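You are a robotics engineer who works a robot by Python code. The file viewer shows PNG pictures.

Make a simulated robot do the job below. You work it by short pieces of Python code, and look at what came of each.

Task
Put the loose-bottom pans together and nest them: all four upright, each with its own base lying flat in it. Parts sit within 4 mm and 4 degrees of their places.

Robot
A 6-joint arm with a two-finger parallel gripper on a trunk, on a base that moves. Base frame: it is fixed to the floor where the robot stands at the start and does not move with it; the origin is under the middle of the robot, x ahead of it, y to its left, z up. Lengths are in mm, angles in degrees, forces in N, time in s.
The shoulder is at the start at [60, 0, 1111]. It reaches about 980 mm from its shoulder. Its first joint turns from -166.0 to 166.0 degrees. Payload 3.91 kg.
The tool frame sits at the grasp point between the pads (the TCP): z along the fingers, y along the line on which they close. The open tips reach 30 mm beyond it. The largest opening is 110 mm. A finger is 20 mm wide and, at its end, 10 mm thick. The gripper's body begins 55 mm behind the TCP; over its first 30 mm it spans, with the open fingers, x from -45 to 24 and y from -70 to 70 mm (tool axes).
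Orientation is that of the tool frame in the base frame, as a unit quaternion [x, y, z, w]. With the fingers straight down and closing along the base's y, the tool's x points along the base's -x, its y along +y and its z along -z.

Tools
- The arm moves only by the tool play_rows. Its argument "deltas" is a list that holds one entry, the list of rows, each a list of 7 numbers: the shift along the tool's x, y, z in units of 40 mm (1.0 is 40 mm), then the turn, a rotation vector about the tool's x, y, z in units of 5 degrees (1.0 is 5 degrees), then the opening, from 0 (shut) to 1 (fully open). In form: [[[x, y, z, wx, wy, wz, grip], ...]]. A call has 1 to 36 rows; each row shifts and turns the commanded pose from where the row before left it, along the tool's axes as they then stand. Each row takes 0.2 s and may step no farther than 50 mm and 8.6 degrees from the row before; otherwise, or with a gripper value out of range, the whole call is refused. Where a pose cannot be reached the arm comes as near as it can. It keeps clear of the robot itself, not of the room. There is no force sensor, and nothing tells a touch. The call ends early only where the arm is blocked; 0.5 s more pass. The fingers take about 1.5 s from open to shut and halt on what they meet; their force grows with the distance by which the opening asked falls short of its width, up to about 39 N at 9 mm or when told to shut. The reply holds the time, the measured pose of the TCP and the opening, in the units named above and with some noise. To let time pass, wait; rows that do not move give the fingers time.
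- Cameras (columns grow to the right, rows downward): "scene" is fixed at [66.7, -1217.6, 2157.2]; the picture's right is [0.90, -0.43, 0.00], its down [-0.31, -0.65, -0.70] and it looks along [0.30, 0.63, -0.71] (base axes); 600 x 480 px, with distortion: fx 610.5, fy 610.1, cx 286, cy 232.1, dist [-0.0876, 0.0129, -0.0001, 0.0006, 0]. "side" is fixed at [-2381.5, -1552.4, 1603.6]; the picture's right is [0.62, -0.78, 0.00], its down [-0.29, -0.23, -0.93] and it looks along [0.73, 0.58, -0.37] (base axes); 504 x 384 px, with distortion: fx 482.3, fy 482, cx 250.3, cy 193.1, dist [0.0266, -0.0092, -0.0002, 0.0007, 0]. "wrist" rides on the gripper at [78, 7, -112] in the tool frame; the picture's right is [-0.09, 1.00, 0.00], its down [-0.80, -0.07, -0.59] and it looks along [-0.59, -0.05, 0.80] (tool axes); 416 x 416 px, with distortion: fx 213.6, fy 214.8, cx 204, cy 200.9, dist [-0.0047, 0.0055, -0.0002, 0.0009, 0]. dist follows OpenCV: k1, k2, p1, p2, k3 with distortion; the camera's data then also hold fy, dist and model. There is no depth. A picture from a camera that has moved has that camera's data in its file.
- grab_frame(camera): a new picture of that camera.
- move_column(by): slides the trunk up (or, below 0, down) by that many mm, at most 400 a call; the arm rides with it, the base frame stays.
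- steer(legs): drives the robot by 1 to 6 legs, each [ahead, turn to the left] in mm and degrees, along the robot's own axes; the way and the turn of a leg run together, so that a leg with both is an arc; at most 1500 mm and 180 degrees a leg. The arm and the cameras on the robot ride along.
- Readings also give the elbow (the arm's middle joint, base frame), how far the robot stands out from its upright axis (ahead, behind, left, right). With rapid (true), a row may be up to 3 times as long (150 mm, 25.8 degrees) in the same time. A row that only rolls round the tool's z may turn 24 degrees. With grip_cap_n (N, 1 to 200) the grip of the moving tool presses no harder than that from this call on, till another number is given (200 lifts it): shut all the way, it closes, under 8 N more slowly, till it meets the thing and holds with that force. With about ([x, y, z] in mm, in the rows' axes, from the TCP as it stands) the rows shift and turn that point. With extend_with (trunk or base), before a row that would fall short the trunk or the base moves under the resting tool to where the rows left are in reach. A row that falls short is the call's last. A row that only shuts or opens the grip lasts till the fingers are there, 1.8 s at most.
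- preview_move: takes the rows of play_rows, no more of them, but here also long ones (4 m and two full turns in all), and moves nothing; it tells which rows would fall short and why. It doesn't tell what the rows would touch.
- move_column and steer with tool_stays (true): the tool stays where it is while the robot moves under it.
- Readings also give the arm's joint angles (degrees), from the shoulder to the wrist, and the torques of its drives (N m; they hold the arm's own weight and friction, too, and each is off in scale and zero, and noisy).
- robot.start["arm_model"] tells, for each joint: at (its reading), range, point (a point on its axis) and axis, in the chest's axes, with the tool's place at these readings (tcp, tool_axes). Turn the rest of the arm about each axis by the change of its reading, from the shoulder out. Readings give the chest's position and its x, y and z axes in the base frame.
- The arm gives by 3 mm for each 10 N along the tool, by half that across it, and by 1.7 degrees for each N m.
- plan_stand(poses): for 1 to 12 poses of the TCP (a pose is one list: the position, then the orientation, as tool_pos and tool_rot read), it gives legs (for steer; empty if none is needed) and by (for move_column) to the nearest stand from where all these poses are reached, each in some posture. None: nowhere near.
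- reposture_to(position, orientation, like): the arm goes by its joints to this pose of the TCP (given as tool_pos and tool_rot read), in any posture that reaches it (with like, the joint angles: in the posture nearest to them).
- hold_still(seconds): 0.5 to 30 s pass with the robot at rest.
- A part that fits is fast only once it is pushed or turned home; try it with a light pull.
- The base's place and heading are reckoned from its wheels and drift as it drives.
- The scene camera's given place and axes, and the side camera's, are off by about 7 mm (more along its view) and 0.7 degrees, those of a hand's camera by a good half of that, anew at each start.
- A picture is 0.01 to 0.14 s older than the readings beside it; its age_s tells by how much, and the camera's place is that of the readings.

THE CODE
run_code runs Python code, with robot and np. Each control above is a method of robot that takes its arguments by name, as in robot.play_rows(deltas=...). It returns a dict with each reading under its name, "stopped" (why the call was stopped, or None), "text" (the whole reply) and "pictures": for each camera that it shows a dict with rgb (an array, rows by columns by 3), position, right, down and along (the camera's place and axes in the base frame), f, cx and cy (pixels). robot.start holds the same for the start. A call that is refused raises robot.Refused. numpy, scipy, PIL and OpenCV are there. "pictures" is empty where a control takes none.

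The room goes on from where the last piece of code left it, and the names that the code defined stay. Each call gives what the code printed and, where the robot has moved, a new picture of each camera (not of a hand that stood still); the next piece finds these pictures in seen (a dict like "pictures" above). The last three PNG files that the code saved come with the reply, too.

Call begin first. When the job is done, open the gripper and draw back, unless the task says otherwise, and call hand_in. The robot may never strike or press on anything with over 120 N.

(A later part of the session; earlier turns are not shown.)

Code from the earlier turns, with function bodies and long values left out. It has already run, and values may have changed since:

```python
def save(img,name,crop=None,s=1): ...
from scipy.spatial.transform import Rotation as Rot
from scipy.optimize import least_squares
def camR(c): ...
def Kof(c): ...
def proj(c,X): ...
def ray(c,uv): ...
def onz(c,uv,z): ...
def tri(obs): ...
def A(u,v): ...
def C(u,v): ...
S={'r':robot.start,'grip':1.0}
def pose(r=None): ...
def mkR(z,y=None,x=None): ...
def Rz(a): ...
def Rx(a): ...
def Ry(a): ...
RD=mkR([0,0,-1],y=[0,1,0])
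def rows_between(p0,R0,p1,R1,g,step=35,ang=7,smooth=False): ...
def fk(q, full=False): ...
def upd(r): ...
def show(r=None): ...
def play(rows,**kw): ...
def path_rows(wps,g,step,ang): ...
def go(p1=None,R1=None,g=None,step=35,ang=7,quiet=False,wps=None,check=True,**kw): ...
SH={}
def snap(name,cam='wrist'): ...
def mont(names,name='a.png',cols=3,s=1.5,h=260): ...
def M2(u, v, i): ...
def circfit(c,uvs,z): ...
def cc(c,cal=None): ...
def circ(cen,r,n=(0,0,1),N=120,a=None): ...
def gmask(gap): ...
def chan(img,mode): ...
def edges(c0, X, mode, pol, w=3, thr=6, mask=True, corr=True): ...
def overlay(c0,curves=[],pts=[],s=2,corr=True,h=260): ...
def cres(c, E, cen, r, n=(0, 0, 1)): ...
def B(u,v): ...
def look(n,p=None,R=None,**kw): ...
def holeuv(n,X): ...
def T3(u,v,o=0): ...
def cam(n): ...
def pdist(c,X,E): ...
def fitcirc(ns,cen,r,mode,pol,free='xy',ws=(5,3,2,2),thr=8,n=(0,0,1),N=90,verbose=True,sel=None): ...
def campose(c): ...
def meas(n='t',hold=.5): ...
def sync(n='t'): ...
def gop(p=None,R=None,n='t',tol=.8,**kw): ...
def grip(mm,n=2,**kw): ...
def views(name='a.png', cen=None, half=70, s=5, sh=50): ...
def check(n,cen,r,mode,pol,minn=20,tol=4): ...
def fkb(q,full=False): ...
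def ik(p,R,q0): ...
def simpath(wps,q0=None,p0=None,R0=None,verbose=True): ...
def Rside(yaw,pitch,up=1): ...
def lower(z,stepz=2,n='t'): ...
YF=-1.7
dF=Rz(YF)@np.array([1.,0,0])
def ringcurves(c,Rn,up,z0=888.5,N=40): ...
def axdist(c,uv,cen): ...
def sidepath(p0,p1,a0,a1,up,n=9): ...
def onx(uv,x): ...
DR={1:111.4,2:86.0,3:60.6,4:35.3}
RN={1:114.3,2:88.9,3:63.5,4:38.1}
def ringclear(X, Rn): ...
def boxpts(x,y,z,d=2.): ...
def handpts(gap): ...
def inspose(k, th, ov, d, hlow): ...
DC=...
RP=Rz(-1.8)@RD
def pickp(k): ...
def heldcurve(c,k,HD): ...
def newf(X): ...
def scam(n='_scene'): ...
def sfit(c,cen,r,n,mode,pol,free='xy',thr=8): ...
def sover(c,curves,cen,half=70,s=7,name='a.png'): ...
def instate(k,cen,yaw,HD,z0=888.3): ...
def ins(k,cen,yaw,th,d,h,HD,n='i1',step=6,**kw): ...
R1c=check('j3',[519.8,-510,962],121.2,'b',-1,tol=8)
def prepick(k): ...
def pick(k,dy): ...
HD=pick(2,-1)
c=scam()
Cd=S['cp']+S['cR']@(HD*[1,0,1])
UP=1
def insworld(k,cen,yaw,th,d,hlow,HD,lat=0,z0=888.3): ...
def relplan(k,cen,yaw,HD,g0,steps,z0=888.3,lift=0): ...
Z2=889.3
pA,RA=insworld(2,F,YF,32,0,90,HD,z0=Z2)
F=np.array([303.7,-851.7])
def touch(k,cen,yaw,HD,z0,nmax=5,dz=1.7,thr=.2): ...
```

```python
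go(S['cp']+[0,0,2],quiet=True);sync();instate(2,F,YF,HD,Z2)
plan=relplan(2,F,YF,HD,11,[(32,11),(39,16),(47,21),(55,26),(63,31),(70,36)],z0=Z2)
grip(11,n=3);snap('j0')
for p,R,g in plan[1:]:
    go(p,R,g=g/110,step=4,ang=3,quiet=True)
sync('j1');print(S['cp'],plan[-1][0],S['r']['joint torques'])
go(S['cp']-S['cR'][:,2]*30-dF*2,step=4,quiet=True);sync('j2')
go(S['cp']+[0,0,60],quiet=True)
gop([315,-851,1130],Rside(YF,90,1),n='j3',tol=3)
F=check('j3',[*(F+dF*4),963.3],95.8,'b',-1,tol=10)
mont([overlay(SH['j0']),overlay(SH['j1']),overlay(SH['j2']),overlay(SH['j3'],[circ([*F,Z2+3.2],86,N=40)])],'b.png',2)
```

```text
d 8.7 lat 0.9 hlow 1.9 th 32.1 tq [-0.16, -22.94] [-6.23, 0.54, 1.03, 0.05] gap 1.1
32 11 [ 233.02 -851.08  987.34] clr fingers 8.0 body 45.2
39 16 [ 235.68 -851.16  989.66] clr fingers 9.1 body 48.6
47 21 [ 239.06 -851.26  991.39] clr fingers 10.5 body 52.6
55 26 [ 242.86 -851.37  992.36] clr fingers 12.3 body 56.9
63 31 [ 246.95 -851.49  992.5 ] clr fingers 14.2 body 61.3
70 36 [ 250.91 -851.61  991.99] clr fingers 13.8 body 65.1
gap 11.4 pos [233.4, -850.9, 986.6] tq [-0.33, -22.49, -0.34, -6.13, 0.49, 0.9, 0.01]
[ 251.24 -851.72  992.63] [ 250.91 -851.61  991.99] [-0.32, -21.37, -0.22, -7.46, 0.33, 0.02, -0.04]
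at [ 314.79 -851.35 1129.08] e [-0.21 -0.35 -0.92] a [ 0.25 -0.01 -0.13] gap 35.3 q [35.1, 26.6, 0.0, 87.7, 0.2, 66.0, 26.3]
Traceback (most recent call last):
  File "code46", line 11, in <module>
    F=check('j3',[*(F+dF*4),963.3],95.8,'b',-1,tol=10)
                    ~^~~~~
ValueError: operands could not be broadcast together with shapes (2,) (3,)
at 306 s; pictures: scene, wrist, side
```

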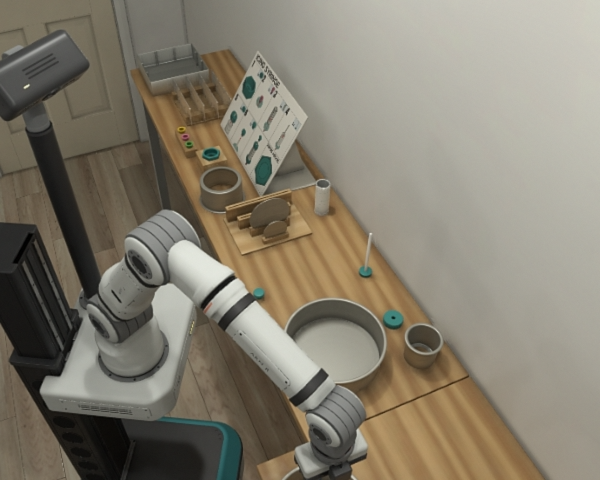

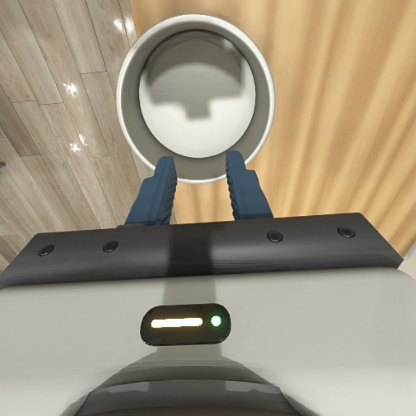

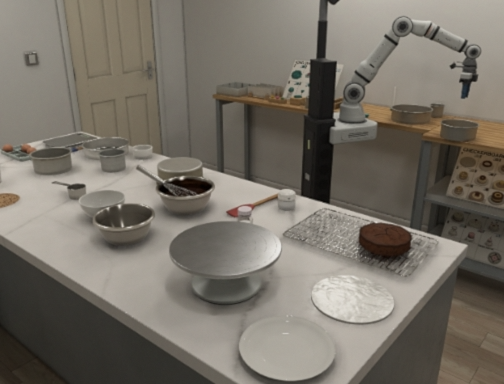

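```python
F=check('j3',[*(F+dF[:2]*4),963.3],95.8,'b',-1,tol=10)
gop([330,-851,1080],Rside(-90,90,1),n='j4',tol=3,ang=8)
fitcirc(['j3','j4'],[*F,963.3],95.8,'b',-1,'xyz')
mont([overlay(SH['j1']),overlay(SH['j2']),overlay(SH['j3'],[circ([*F,Z2+3.2],86,N=40)]),overlay(SH['j4'],[circ([*F,Z2+3.2],86,N=40)])],'b.png',2)
```

```text
check [ 307.51 -851.73  963.3    95.8 ] good 70 of 71
at [ 330.1  -850.57 1079.73] e [ 0.1   0.43 -0.27] a [-0.16 -0.01 -0.27] gap 35.3 q [33.6, 29.8, 0.0, 90.6, 0.0, 59.4, 116.2]
['j3', 'j4'] [ 307.42 -851.78  963.07   95.8 ] n 131 med 0.13
at 311 s; pictures: scene, wrist, side, b.png
```

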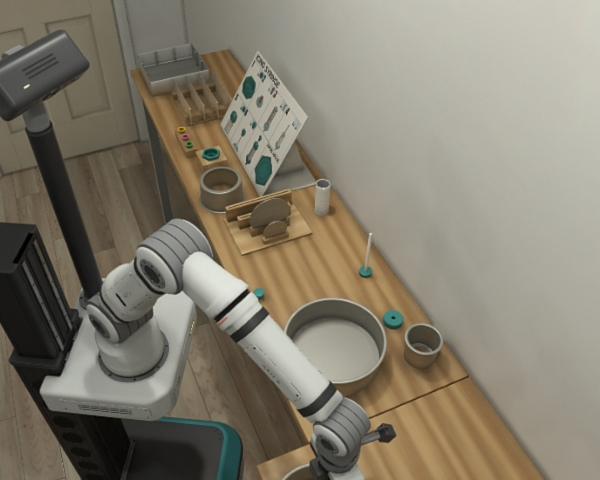

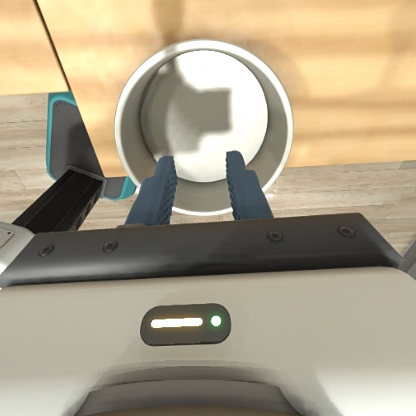

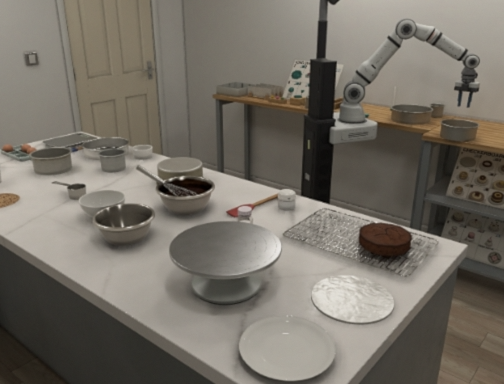

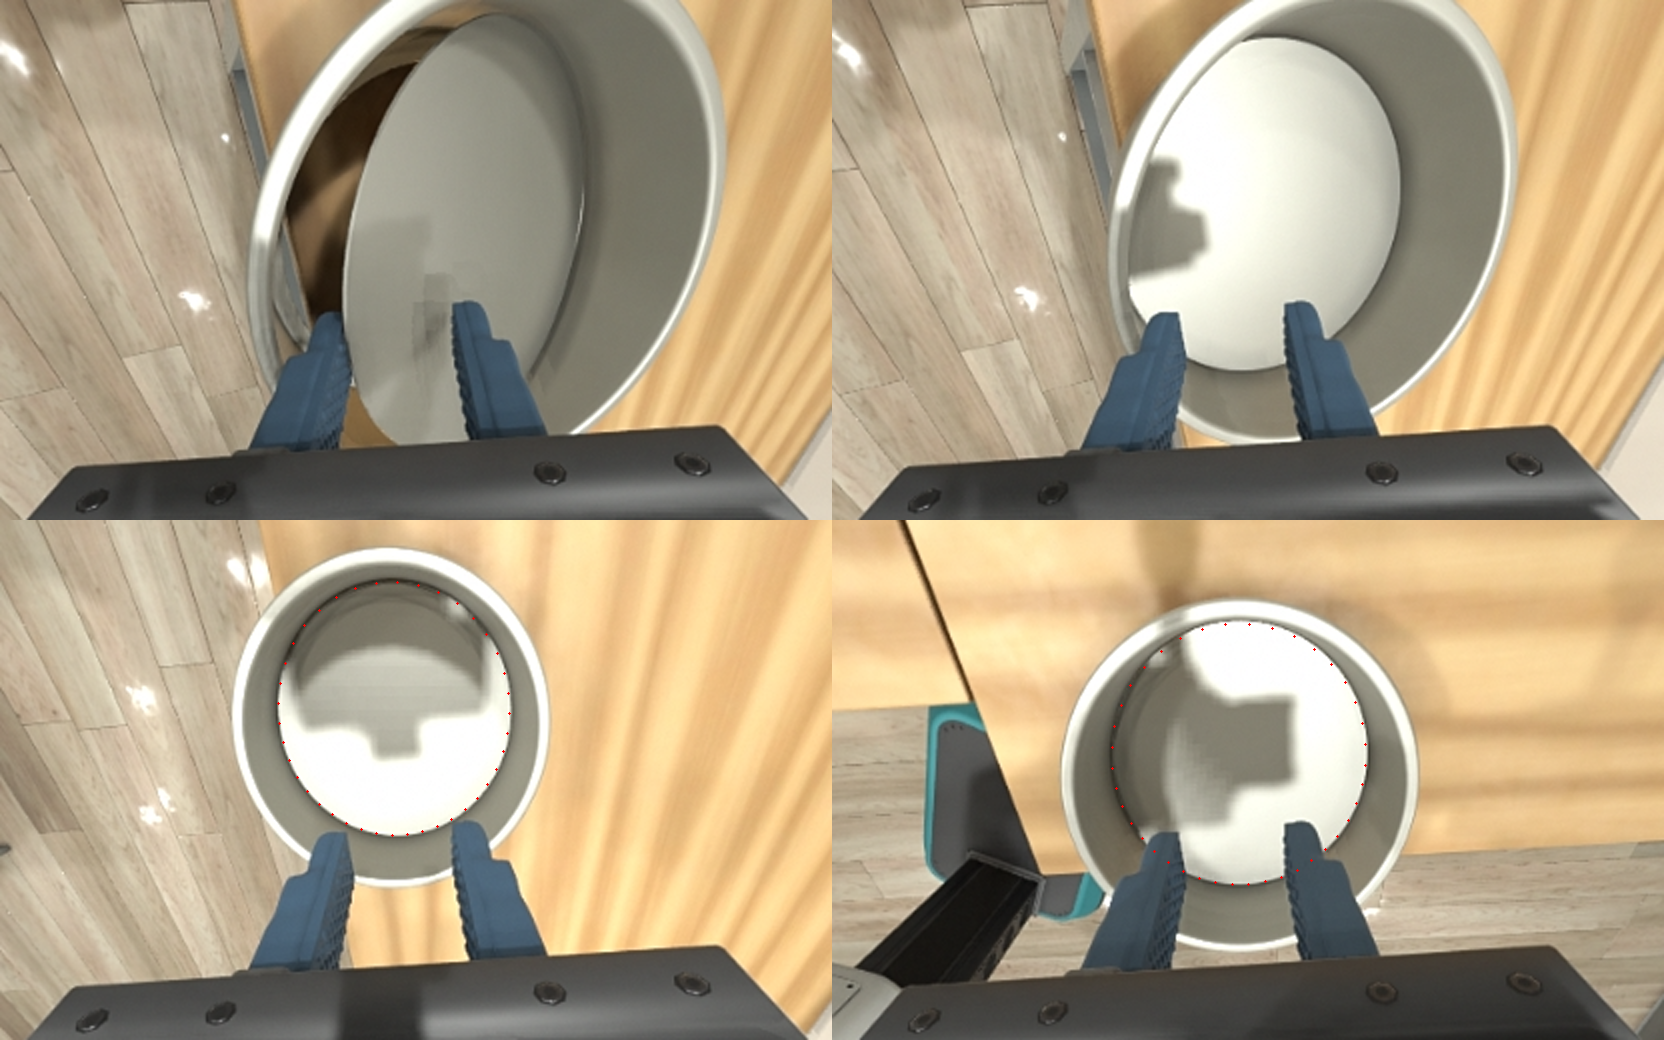

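```python
F=np.array([307.45,-851.75])
go([320,-800,1080],Rside(0,90,1),g=30/110,ang=8,quiet=True)
go([F[0],F[1]+92,1030],RD,ang=8,quiet=True);sync('k0')
F=check('k0',[*F,963.2],95.8,'b',-1)
go([F[0],F[1]+92,957],RD,step=12,quiet=True);sync('k1');print(S['cp']-[F[0],F[1]+92,957])
grip(0);sync('k2');HR=S['cR'].T@(np.r_[F,Z2]-S['cp']);print(HR)
go(S['cp']+[0,0,12],step=4,quiet=True);sync('k3');print(S['r']['joint torques'],S['r']['finger_gap'])
def heldring(c,k,HR):
    p,R=campose(c);o=p+R@HR;n=-R[:,2]
    return [circ(o+n*h,r,n,N=40) for h,r in[(3.2,DR[k]),(73.7,RN[k]+7),(76.2,RN[k]+3.5)]]
mont([overlay(SH[n],heldring(SH[n],2,HR)) for n in['k2','k3']],'b.png',2);views(cen=np.r_[F,950])
```

```text
check [ 306.11 -851.78  963.2    95.8 ] good 34 of 37
[1.25 0.25 1.72]
gap 6.9 pos [308.6, -759.3, 960.2] tq [0.04, -19.72, -0.37, -5.49, 0.09, 0.39, 0.12]
[  2.05 -90.87  70.9 ]
[-0.07, -20.6, -0.29, -7.31, -0.1, -0.05, 0.01] 6.0
at 322 s; pictures: scene, wrist, side, b.png, a.png
```

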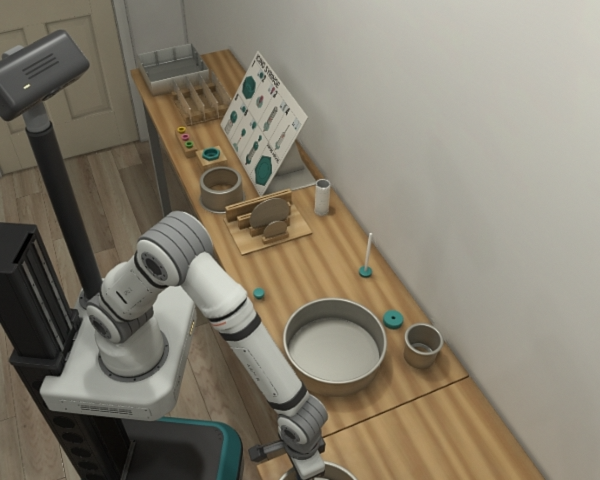

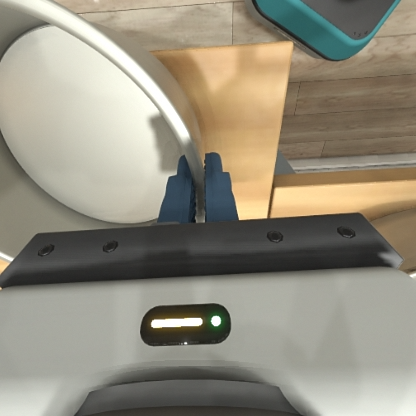

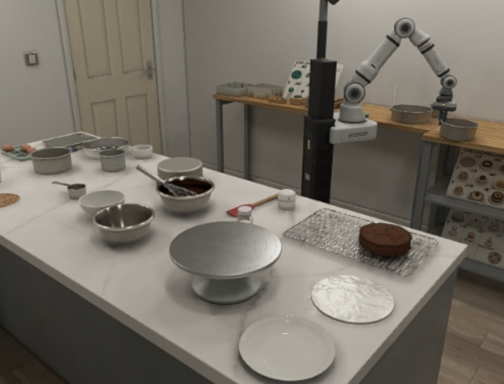

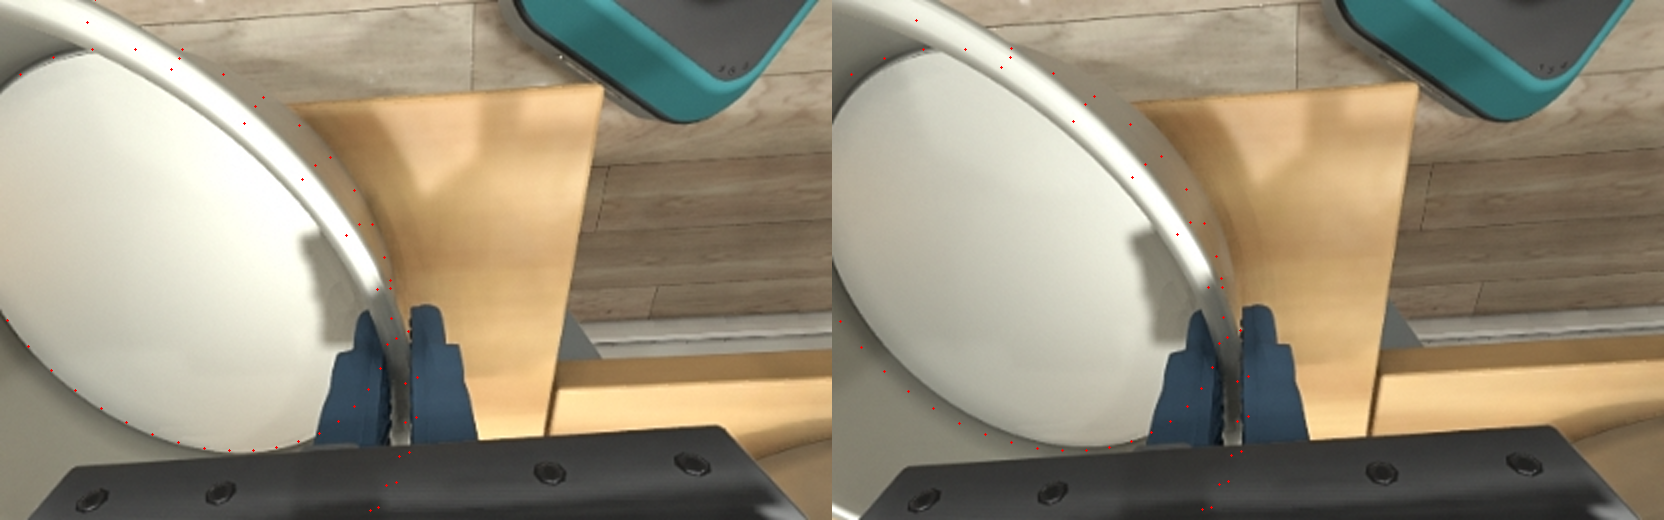

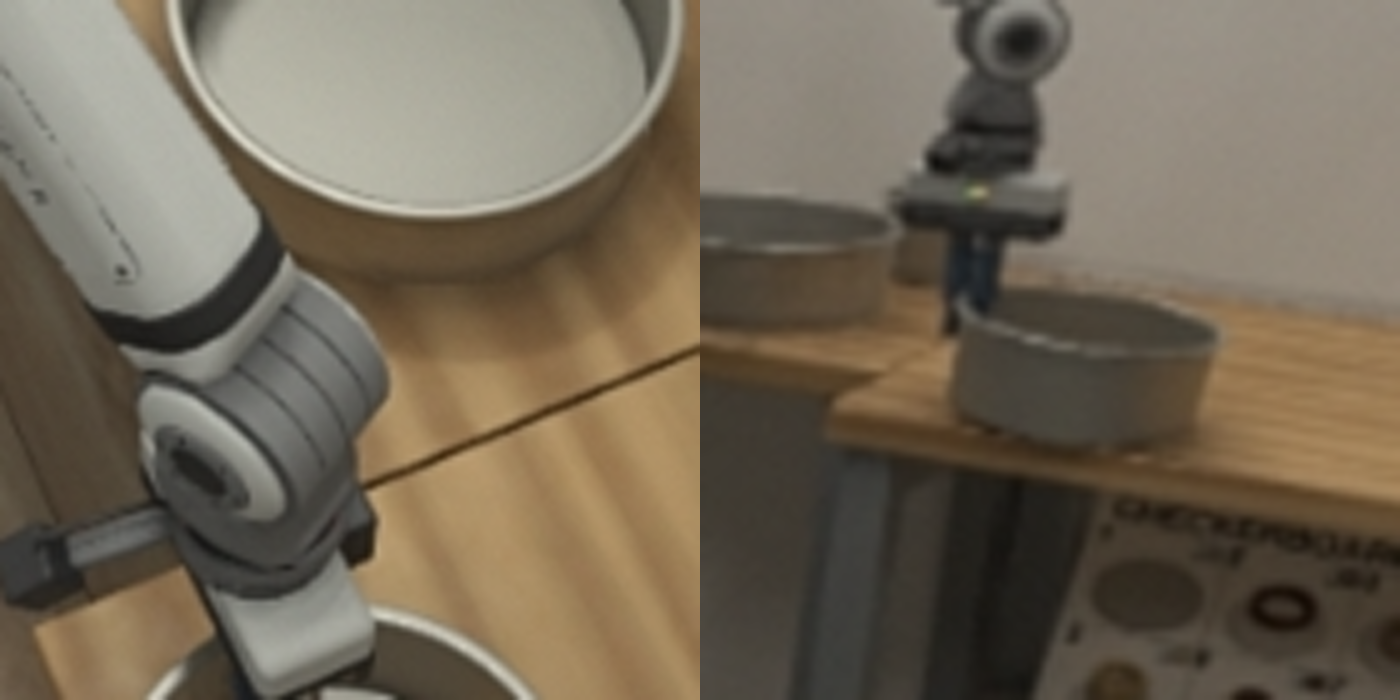

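```python
def fitheld(n,k,HR,x0=(0,0,0,0),ws=(8,5,3,2),draw=None):
    # tilt about tool x at the bead, swing about tool y, shifts y,z; fitted on the base's edge
    c0=SH[n];p,R=campose(c0);piv=np.array([0,0,HR[2]-73.7])
    def model(x):
        Q=Rx(x[0])@Ry(x[1]);o=piv+Q@(HR-piv)+[0,x[2],x[3]];return p+R@o,-R@Q[:,2]
    x=np.array(x0,float)
    for w in ws:
        o,nn=model(x);E=edges(c0,circ(o+nn*3.2,DR[k],nn,N=120),'g',-1,w=w,thr=8)
        def f(x):
            o,nn=model(x);return np.r_[cres(cc(c0),E,o+nn*3.2,DR[k],nn),x[1]/.5,x[2]/.5,x[3]/.5]
        s=least_squares(f,x,loss='cauchy',f_scale=.5);x=s.x
    o,nn=model(x);print('held',x,'n',len(E),'med',np.median(abs(s.fun)).round(2),'bottom centre',o,'axis',nn)
    im=overlay(c0,[circ(o+nn*h,r,nn,N=40) for h,r in[(3.2,DR[k]),(73.7,RN[k]+7)]],[E])
    return x,o,nn,im
go(S['cp']+[0,0,25],step=5,quiet=True);sync('k4');print(S['r']['joint torques'],S['r']['finger_gap'])
upd(robot.hold_still(seconds=2));sync('k5');print(S['r']['finger_gap'])
ims=[fitheld(n,2,HR,x0=(a,0,0,0))[3] for n,a in(('k2',0),('k3',-3),('k4',-6),('k5',-6))]
mont(ims,'b.png',2);views(cen=np.r_[F,950])
```

```text
[-0.28, -20.52, -0.18, -8.18, -0.2, -0.25, 0.02] 6.0
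6.0
held [ 0.26 -0.26  1.03  0.  ] n 35 med 0.05 bottom centre [ 306.29 -851.55  889.35] axis [-0.    0.01  1.  ]
held [-2.59 -0.17 -0.02 -0.04] n 39 med 0.06 bottom centre [ 305.05 -846.59  894.17] axis [-0.   -0.05  1.  ]
held [-7.98 -0.83 -0.01 -0.07] n 59 med 0.07 bottom centre [ 305.53 -840.08  911.59] axis [-0.02 -0.14  0.99]
held [-8.08 -0.84  0.   -0.07] n 59 med 0.04 bottom centre [ 305.54 -839.92  911.36] axis [-0.02 -0.14  0.99]
at 327 s; pictures: scene, wrist, side, b.png, a.png
```

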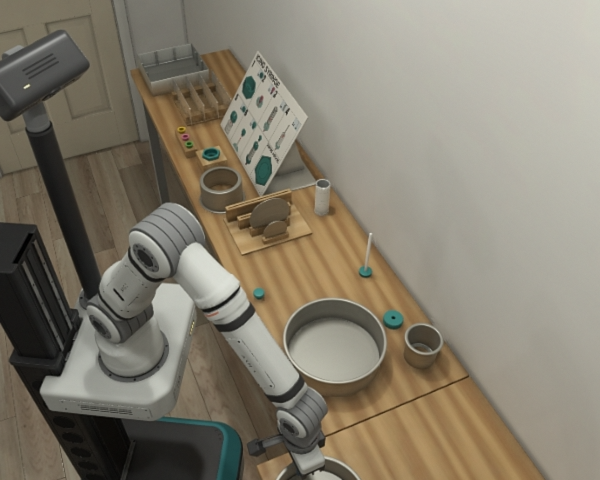

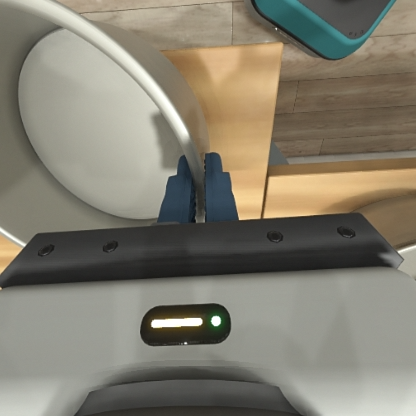

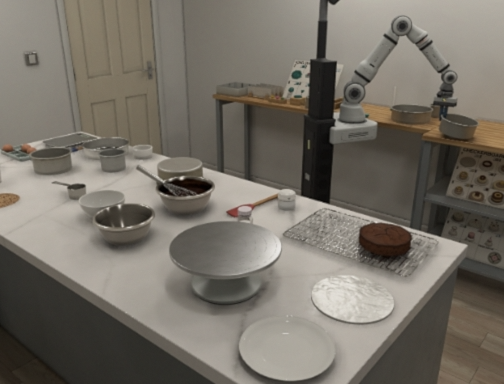

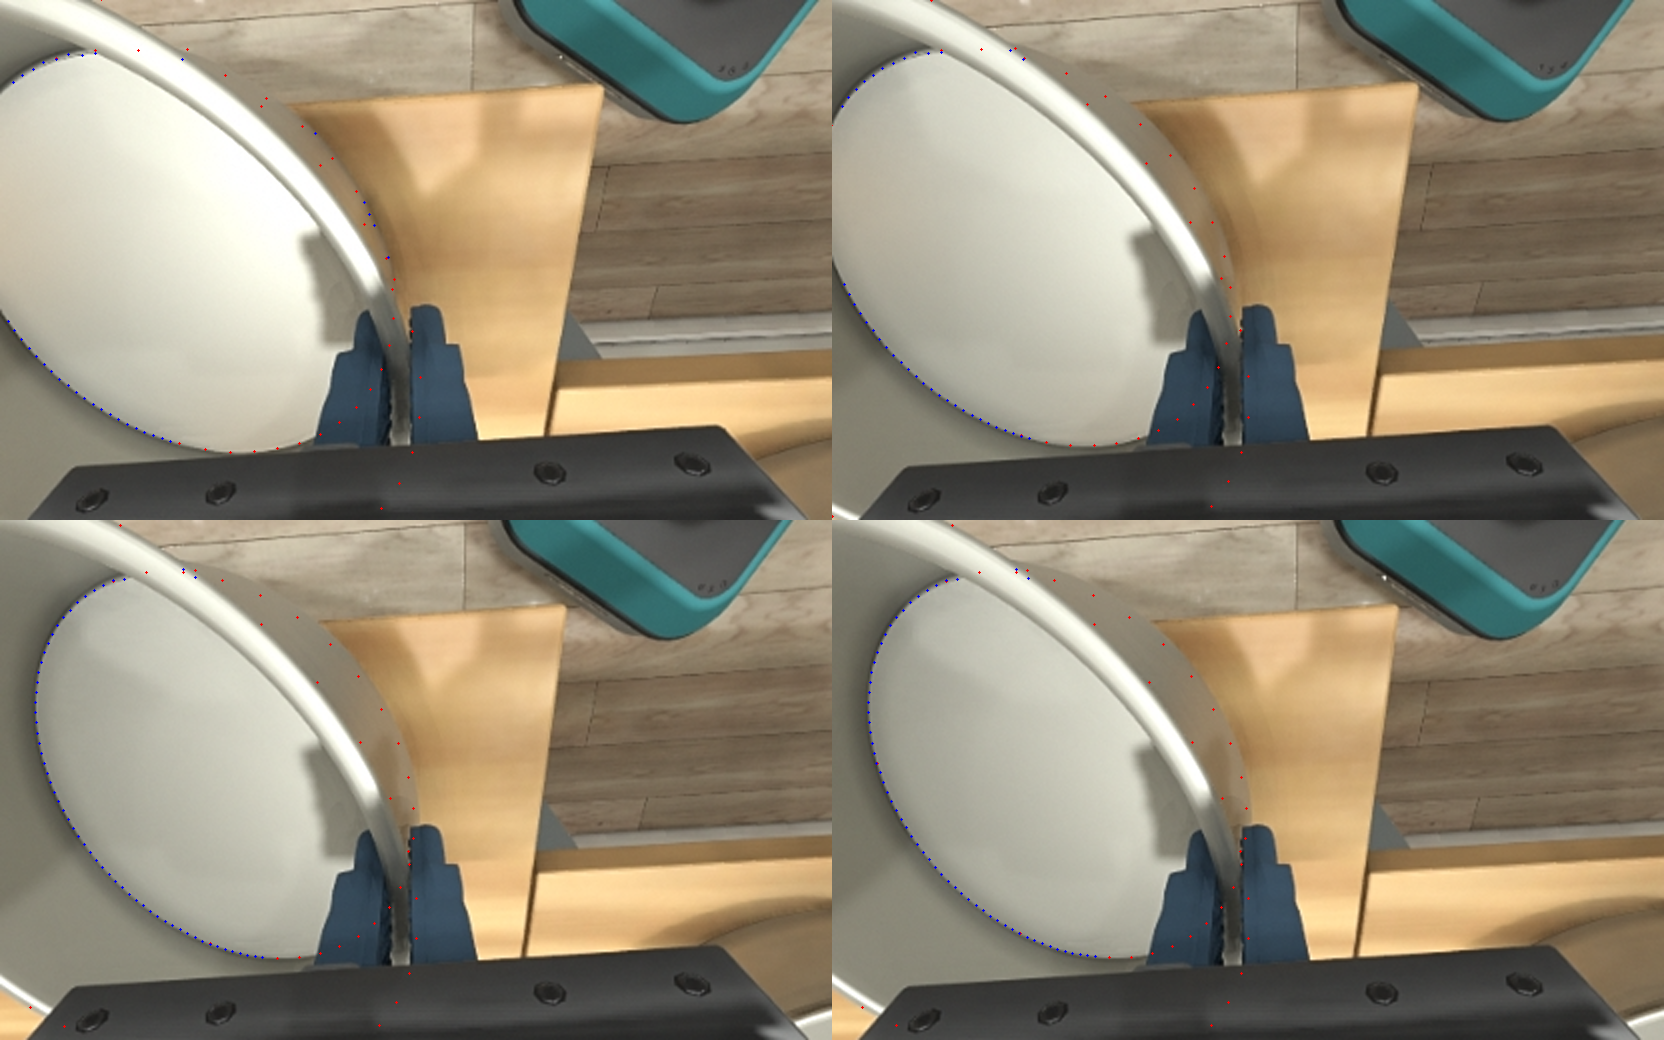

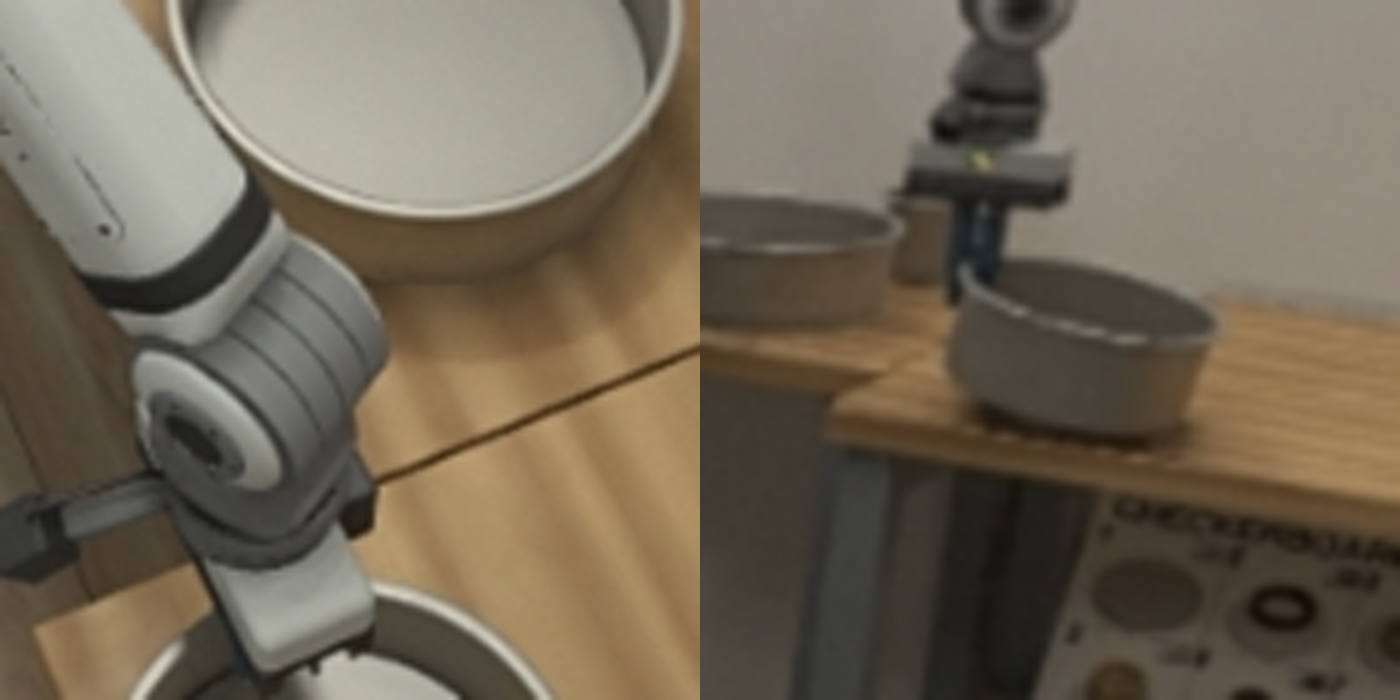

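```python
def levelpose(n,k,HR,x0,target):
    x,o,nn,im=fitheld(n,k,HR,x0=x0,ws=(4,3,2));p,R=campose(SH[n]);ot=R.T@(o-p)
    ax=np.cross(nn,[0,0,1.]);Rn=Rot.from_rotvec(ax).as_matrix()@R
    return np.array(target)-Rn@ot,Rn,x,ot,im
pL,RL,xh,ot,im=levelpose('k5',2,HR,(-8,-.8,0,0),[*F,1010])
go(pL,RL,step=12,ang=2,quiet=True)
pL2=pL+np.r_[R1c-F,0]
go(pL2,RL,step=20,quiet=True);sync('k6')
pL,RL,xh,ot,im=levelpose('k6',2,HR,xh,[*R1c,980])
go(pL,RL,step=10,quiet=True);sync('k7')
pL,RL,xh,ot,im=levelpose('k7',2,HR,xh,[*R1c,980]);print(pL-S['cp'])
c=scam();o=S['cp']+S['cR']@ot
sfit(c,o+[0,0,73.7],95.8,(0,0,1),'b',-1);sfit(c,[*R1c,962],121.2,(0,0,1),'b',-1)
_=sover(c,[circ(o+[0,0,73.7],95.8,N=50),circ([*R1c,962],121.2,N=60)],np.r_[R1c,1000])
mont([im,overlay(SH['k7'],[circ([*R1c,962],121.2,N=90)])],'b.png',2)
```

```text
held [-8.08 -0.84  0.   -0.07] n 59 med 0.04 bottom centre [ 305.54 -839.92  911.36] axis [-0.02 -0.14  0.99]
held [-8.2  -0.91 -0.02 -0.01] n 58 med 0.1 bottom centre [ 524.06 -509.24 1008.83] axis [-0. -0.  1.]
held [-8.21 -0.92 -0.02 -0.01] n 57 med 0.11 bottom centre [ 518.74 -509.73  980.24] axis [-0. -0.  1.]
[ 1.47 -0.03 -0.07]
scene fit [ 517.18 -512.2  1053.73   95.8 ] delta [-1.97 -2.25  0.    0.  ] n 92 med 0.12
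scene fit [ 519.4  -510.16  962.    121.2 ] delta [-1.02 -0.15  0.    0.  ] n 81 med 0.07
at 335 s; pictures: scene, wrist, side, a.png, b.png
```

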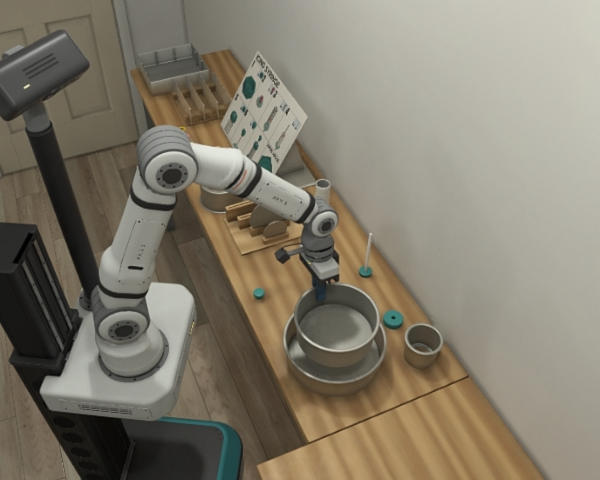

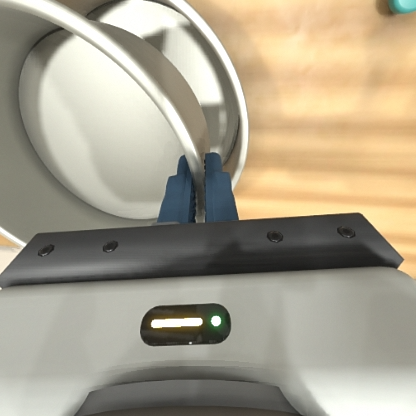

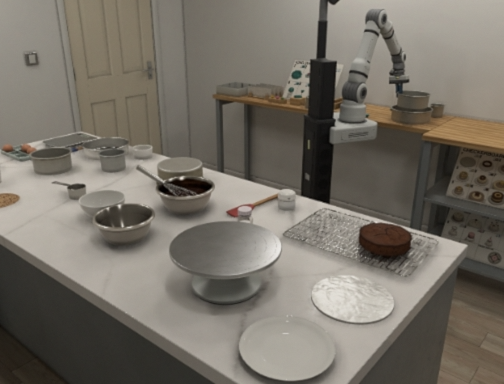

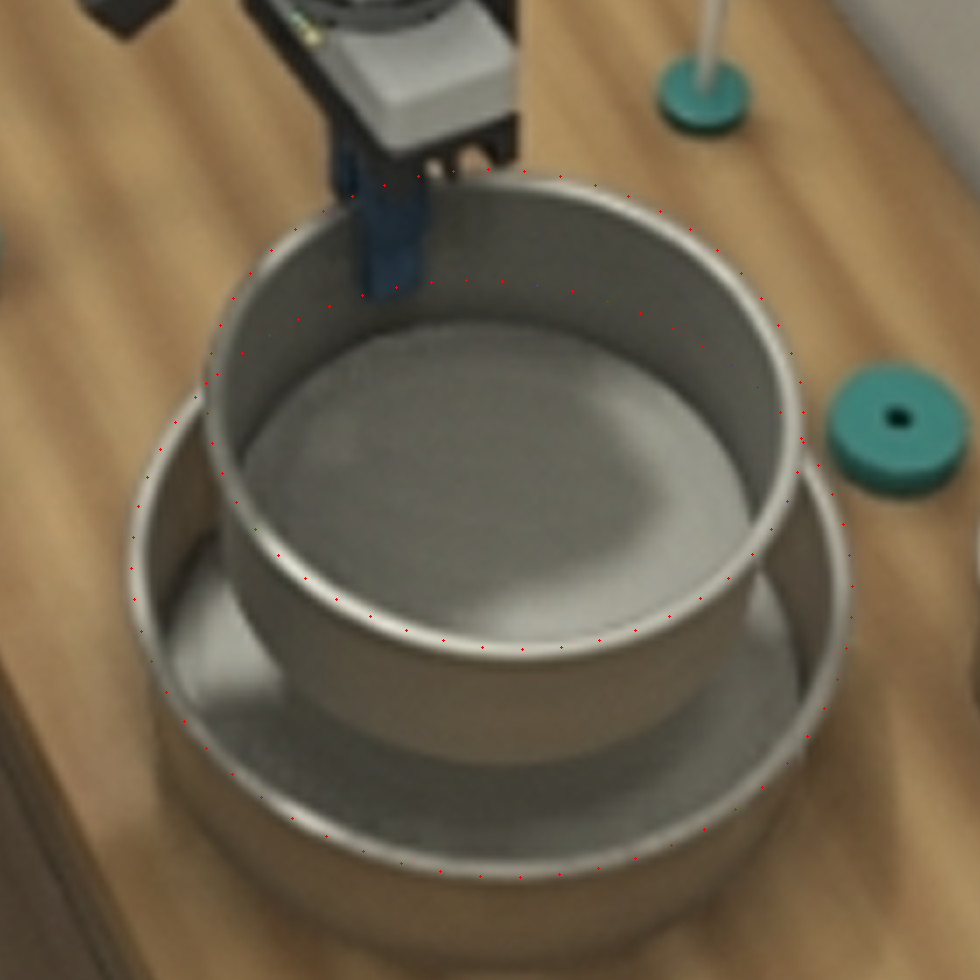

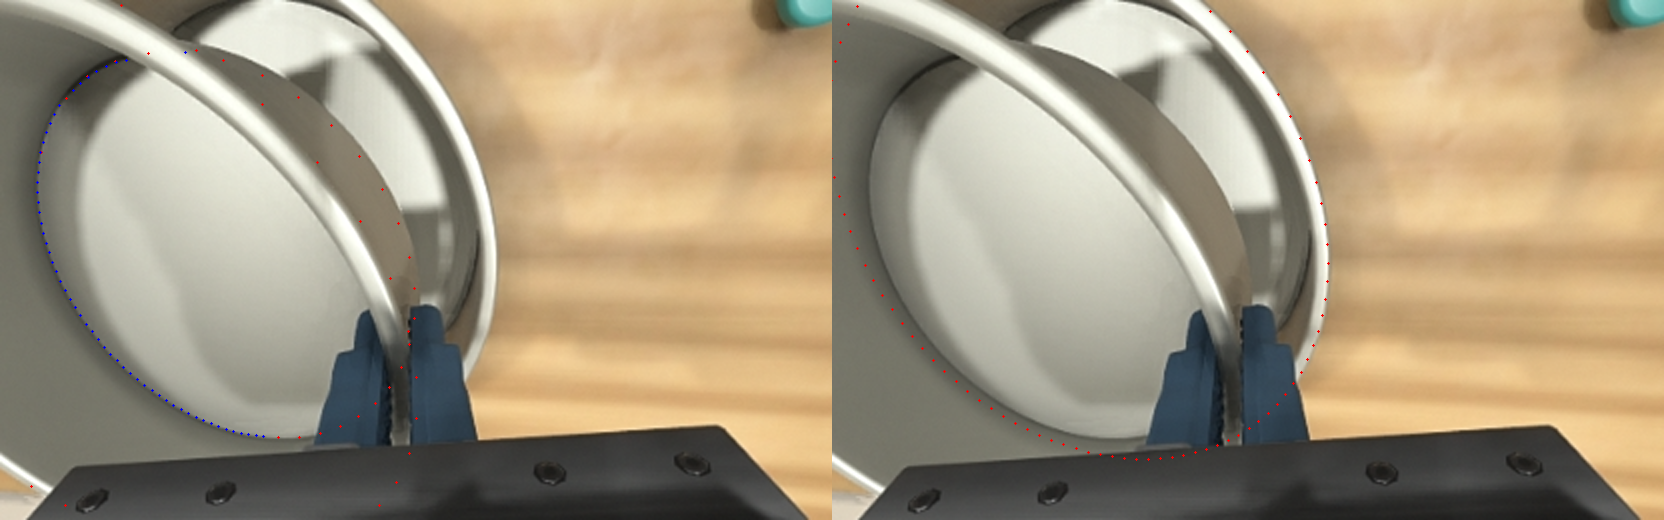

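```python
def heldto(target,ot,R,step=8,n='k8'):
    go(np.array(target)-R@ot,R,step=step,quiet=True);sync(n);print('bottom',S['cp']+S['cR']@ot,'tq',S['r']['joint torques'])
tg=R1c+[.3,.5]
heldto([*tg,935],ot,RL);heldto([*tg,900],ot,RL,step=6)
c=scam();o=S['cp']+S['cR']@ot
a=sfit(c,o+[0,0,73.7],95.8,(0,0,1),'b',-1);b=sfit(c,[*R1c,962],121.2,(0,0,1),'b',-1);print('offset',a[:2]-b[:2])
_=sover(c,[circ(a[:3],95.8,N=50),circ(b[:3],121.2,N=60)],np.r_[R1c,960])
x,o2,nn,im=fitheld('k8',2,HR,x0=xh,ws=(3,2));mont([im],'b.png',1)
```

```text
bottom [ 520.66 -509.88  935.31] tq [-0.18, -19.25, -0.36, -7.95, -0.46, 0.05, 0.01]
bottom [ 519.73 -508.98  899.6 ] tq [-0.33, -19.99, -0.29, -7.48, -0.43, 0.12, 0.03]
scene fit [ 518.2  -511.52  973.3    95.8 ] delta [-1.53 -2.55  0.    0.  ] n 113 med 0.24
scene fit [ 519.7  -509.82  962.    121.2 ] delta [-0.73  0.19  0.    0.  ] n 102 med 0.17
offset [-1.49 -1.7 ]
held [-8.22 -0.94 -0.02  0.01] n 57 med 0.1 bottom centre [ 519.62 -508.83  899.66] axis [-0.  0.  1.]
at 339 s; pictures: scene, wrist, side, a.png, b.png
```

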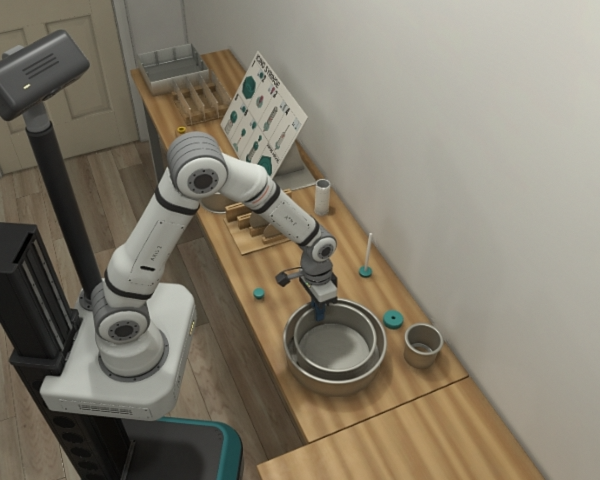

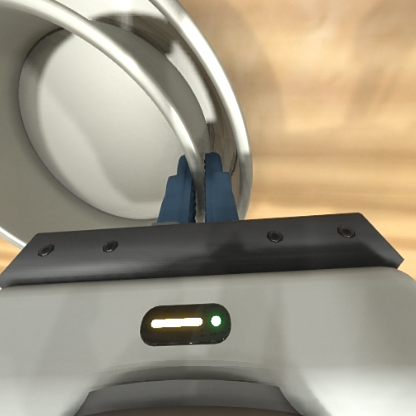

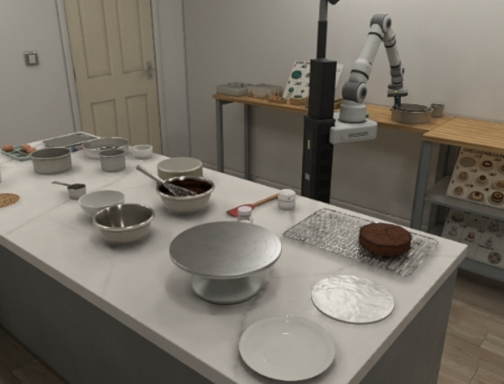

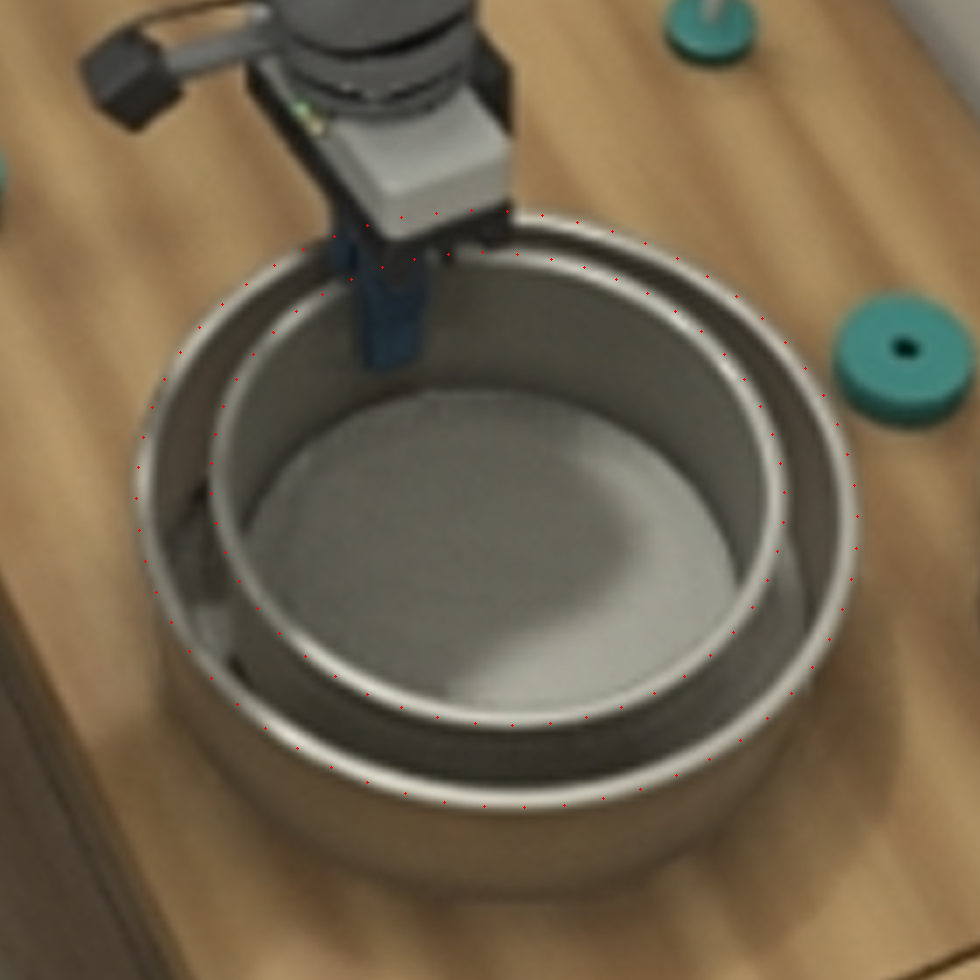

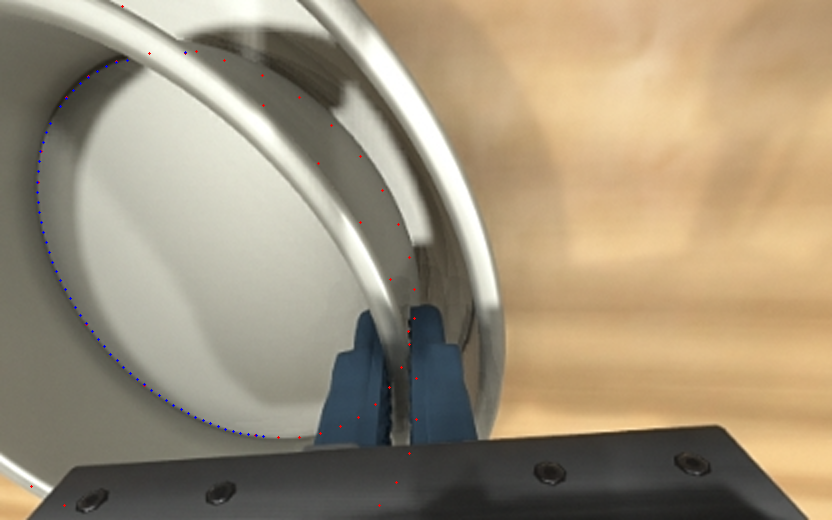

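```python
def setdown(ot,zmin,dz=1.7,thr=.9):
    t0=S['r']['joint torques'][1];cp,cR=S['cp'].copy(),S['cR'].copy()
    while (cp+cR@ot)[2]>zmin:
        S['cp'],S['cR']=cp,cR;go(cp-[0,0,dz],quiet=True);cp,cR=S['cp'].copy(),S['cR'].copy();sync('k9')
        tq=S['r']['joint torques'];print('bottom',S['cp']+S['cR']@ot,'tq',tq)
        if tq[1]-t0>thr:break
go(S['cp']+[.7,0,-3],quiet=True);sync();print(S['cp']+S['cR']@ot,S['r']['joint torques'])
setdown(ot,890.5)
c=scam();a=sfit(c,[*R1c,965.2],95.8,(0,0,1),'b',-1);b=sfit(c,[*R1c,962],121.2,(0,0,1),'b',-1);print('offset',a[:2]-b[:2])
x,o2,nn,im=fitheld('k9',2,HR,x0=xh,ws=(3,2))
```

```text
[ 520.97 -509.88  897.01] [-0.22, -19.54, -0.37, -7.29, -0.41, 0.08, 0.01]
bottom [ 521.19 -509.98  894.02] tq [-0.06, -20.28, -0.2, -7.11, -0.4, 0.08, 0.02]
bottom [ 521.21 -509.55  893.21] tq [-0.57, -19.55, -0.4, -7.11, -0.51, 0.11, 0.06]
bottom [ 521.07 -510.54  893.71] tq [-0.07, -19.08, -0.33, -6.74, -0.27, 0.16, 0.04]
bottom [ 521.11 -510.46  893.63] tq [-0.21, -17.24, -0.4, -5.57, -0.32, -0.31, 0.06]
scene fit [ 519.95 -510.14  965.2    95.8 ] delta [-0.47 -0.12  0.    0.  ] n 112 med 0.26
scene fit [ 519.7  -509.84  962.    121.2 ] delta [-0.72  0.18  0.    0.  ] n 101 med 0.17
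offset [ 0.25 -0.3 ]
held [-7.9  -0.9   0.04 -0.02] n 59 med 0.1 bottom centre [ 521.16 -511.04  894.65] axis [-0.    0.01  1.  ]
at 345 s; pictures: scene, wrist, side
```

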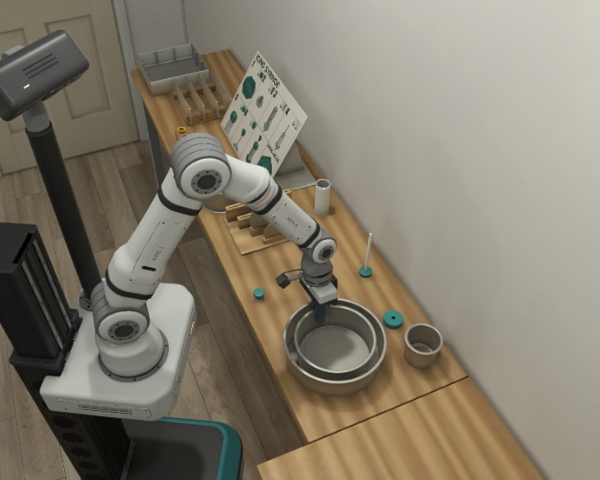

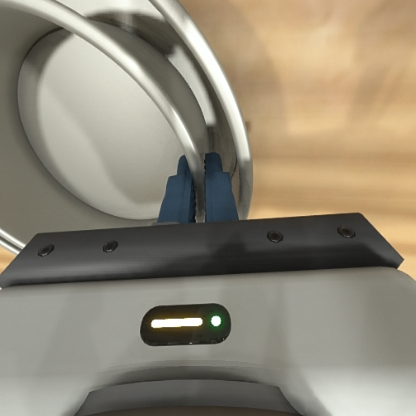

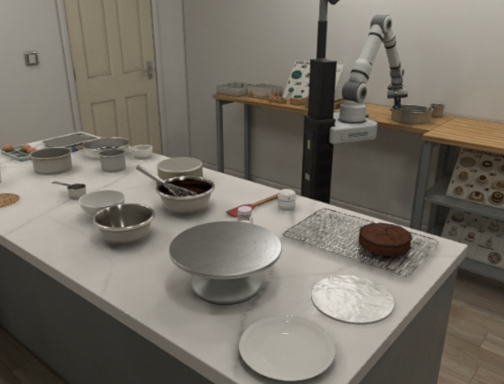

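```python
go(S['cp']+[0,0,2],quiet=True);sync()
grip(13,n=3);sync('l0');print(S['cp'])
go(S['cp']-S['cR'][:,2]*45,step=5,quiet=True);sync('l1')
go(S['cp']+[0,0,60],quiet=True)
gop([520,-510,1180],RD,g=1,n='l2',tol=3)
a=fitcirc(['l2'],[*R1c,965.5],95.8,'b',-1,'xy',ws=(3,2,2));b=fitcirc(['l2'],[*R1c,962],121.2,'b',-1,'xy',ws=(3,2,2))
c=scam();a2=sfit(c,[*R1c,965.2],95.8,(0,0,1),'b',-1);b2=sfit(c,[*R1c,962],121.2,(0,0,1),'b',-1);print('offset',a[:2]-b[:2],a2[:2]-b2[:2])
mont([overlay(SH['l0']),overlay(SH['l2'],[circ([*a[:2],894.5],86,N=40)])],'b.png',2)
```

```text
gap 13.4 pos [522.9, -418.6, 963.5] tq [-0.17, -18.1, -0.31, -6.4, -0.22, 0.07, 0.02]
[ 523.06 -418.93  963.45]
at [ 519.53 -509.24 1179.91] e [-0.47  0.76 -0.09] a [-0.06 -0.15  0.01] gap 109.7 q [-9.1, 11.6, 0.0, 101.5, 0.0, 66.8, -21.3]
['l2'] [ 521.26 -510.08  965.5    95.8 ] n 90 med 0.53
['l2'] [ 520.02 -510.    962.    121.2 ] n 76 med 0.27
scene fit [ 520.29 -509.99  965.2    95.8 ] delta [-0.13  0.02  0.    0.  ] n 119 med 0.29
scene fit [ 519.53 -509.63  962.    121.2 ] delta [-0.89  0.39  0.    0.  ] n 116 med 0.25
offset [ 1.24 -0.08] [ 0.76 -0.37]
at 354 s; pictures: scene, wrist, side, b.png
```

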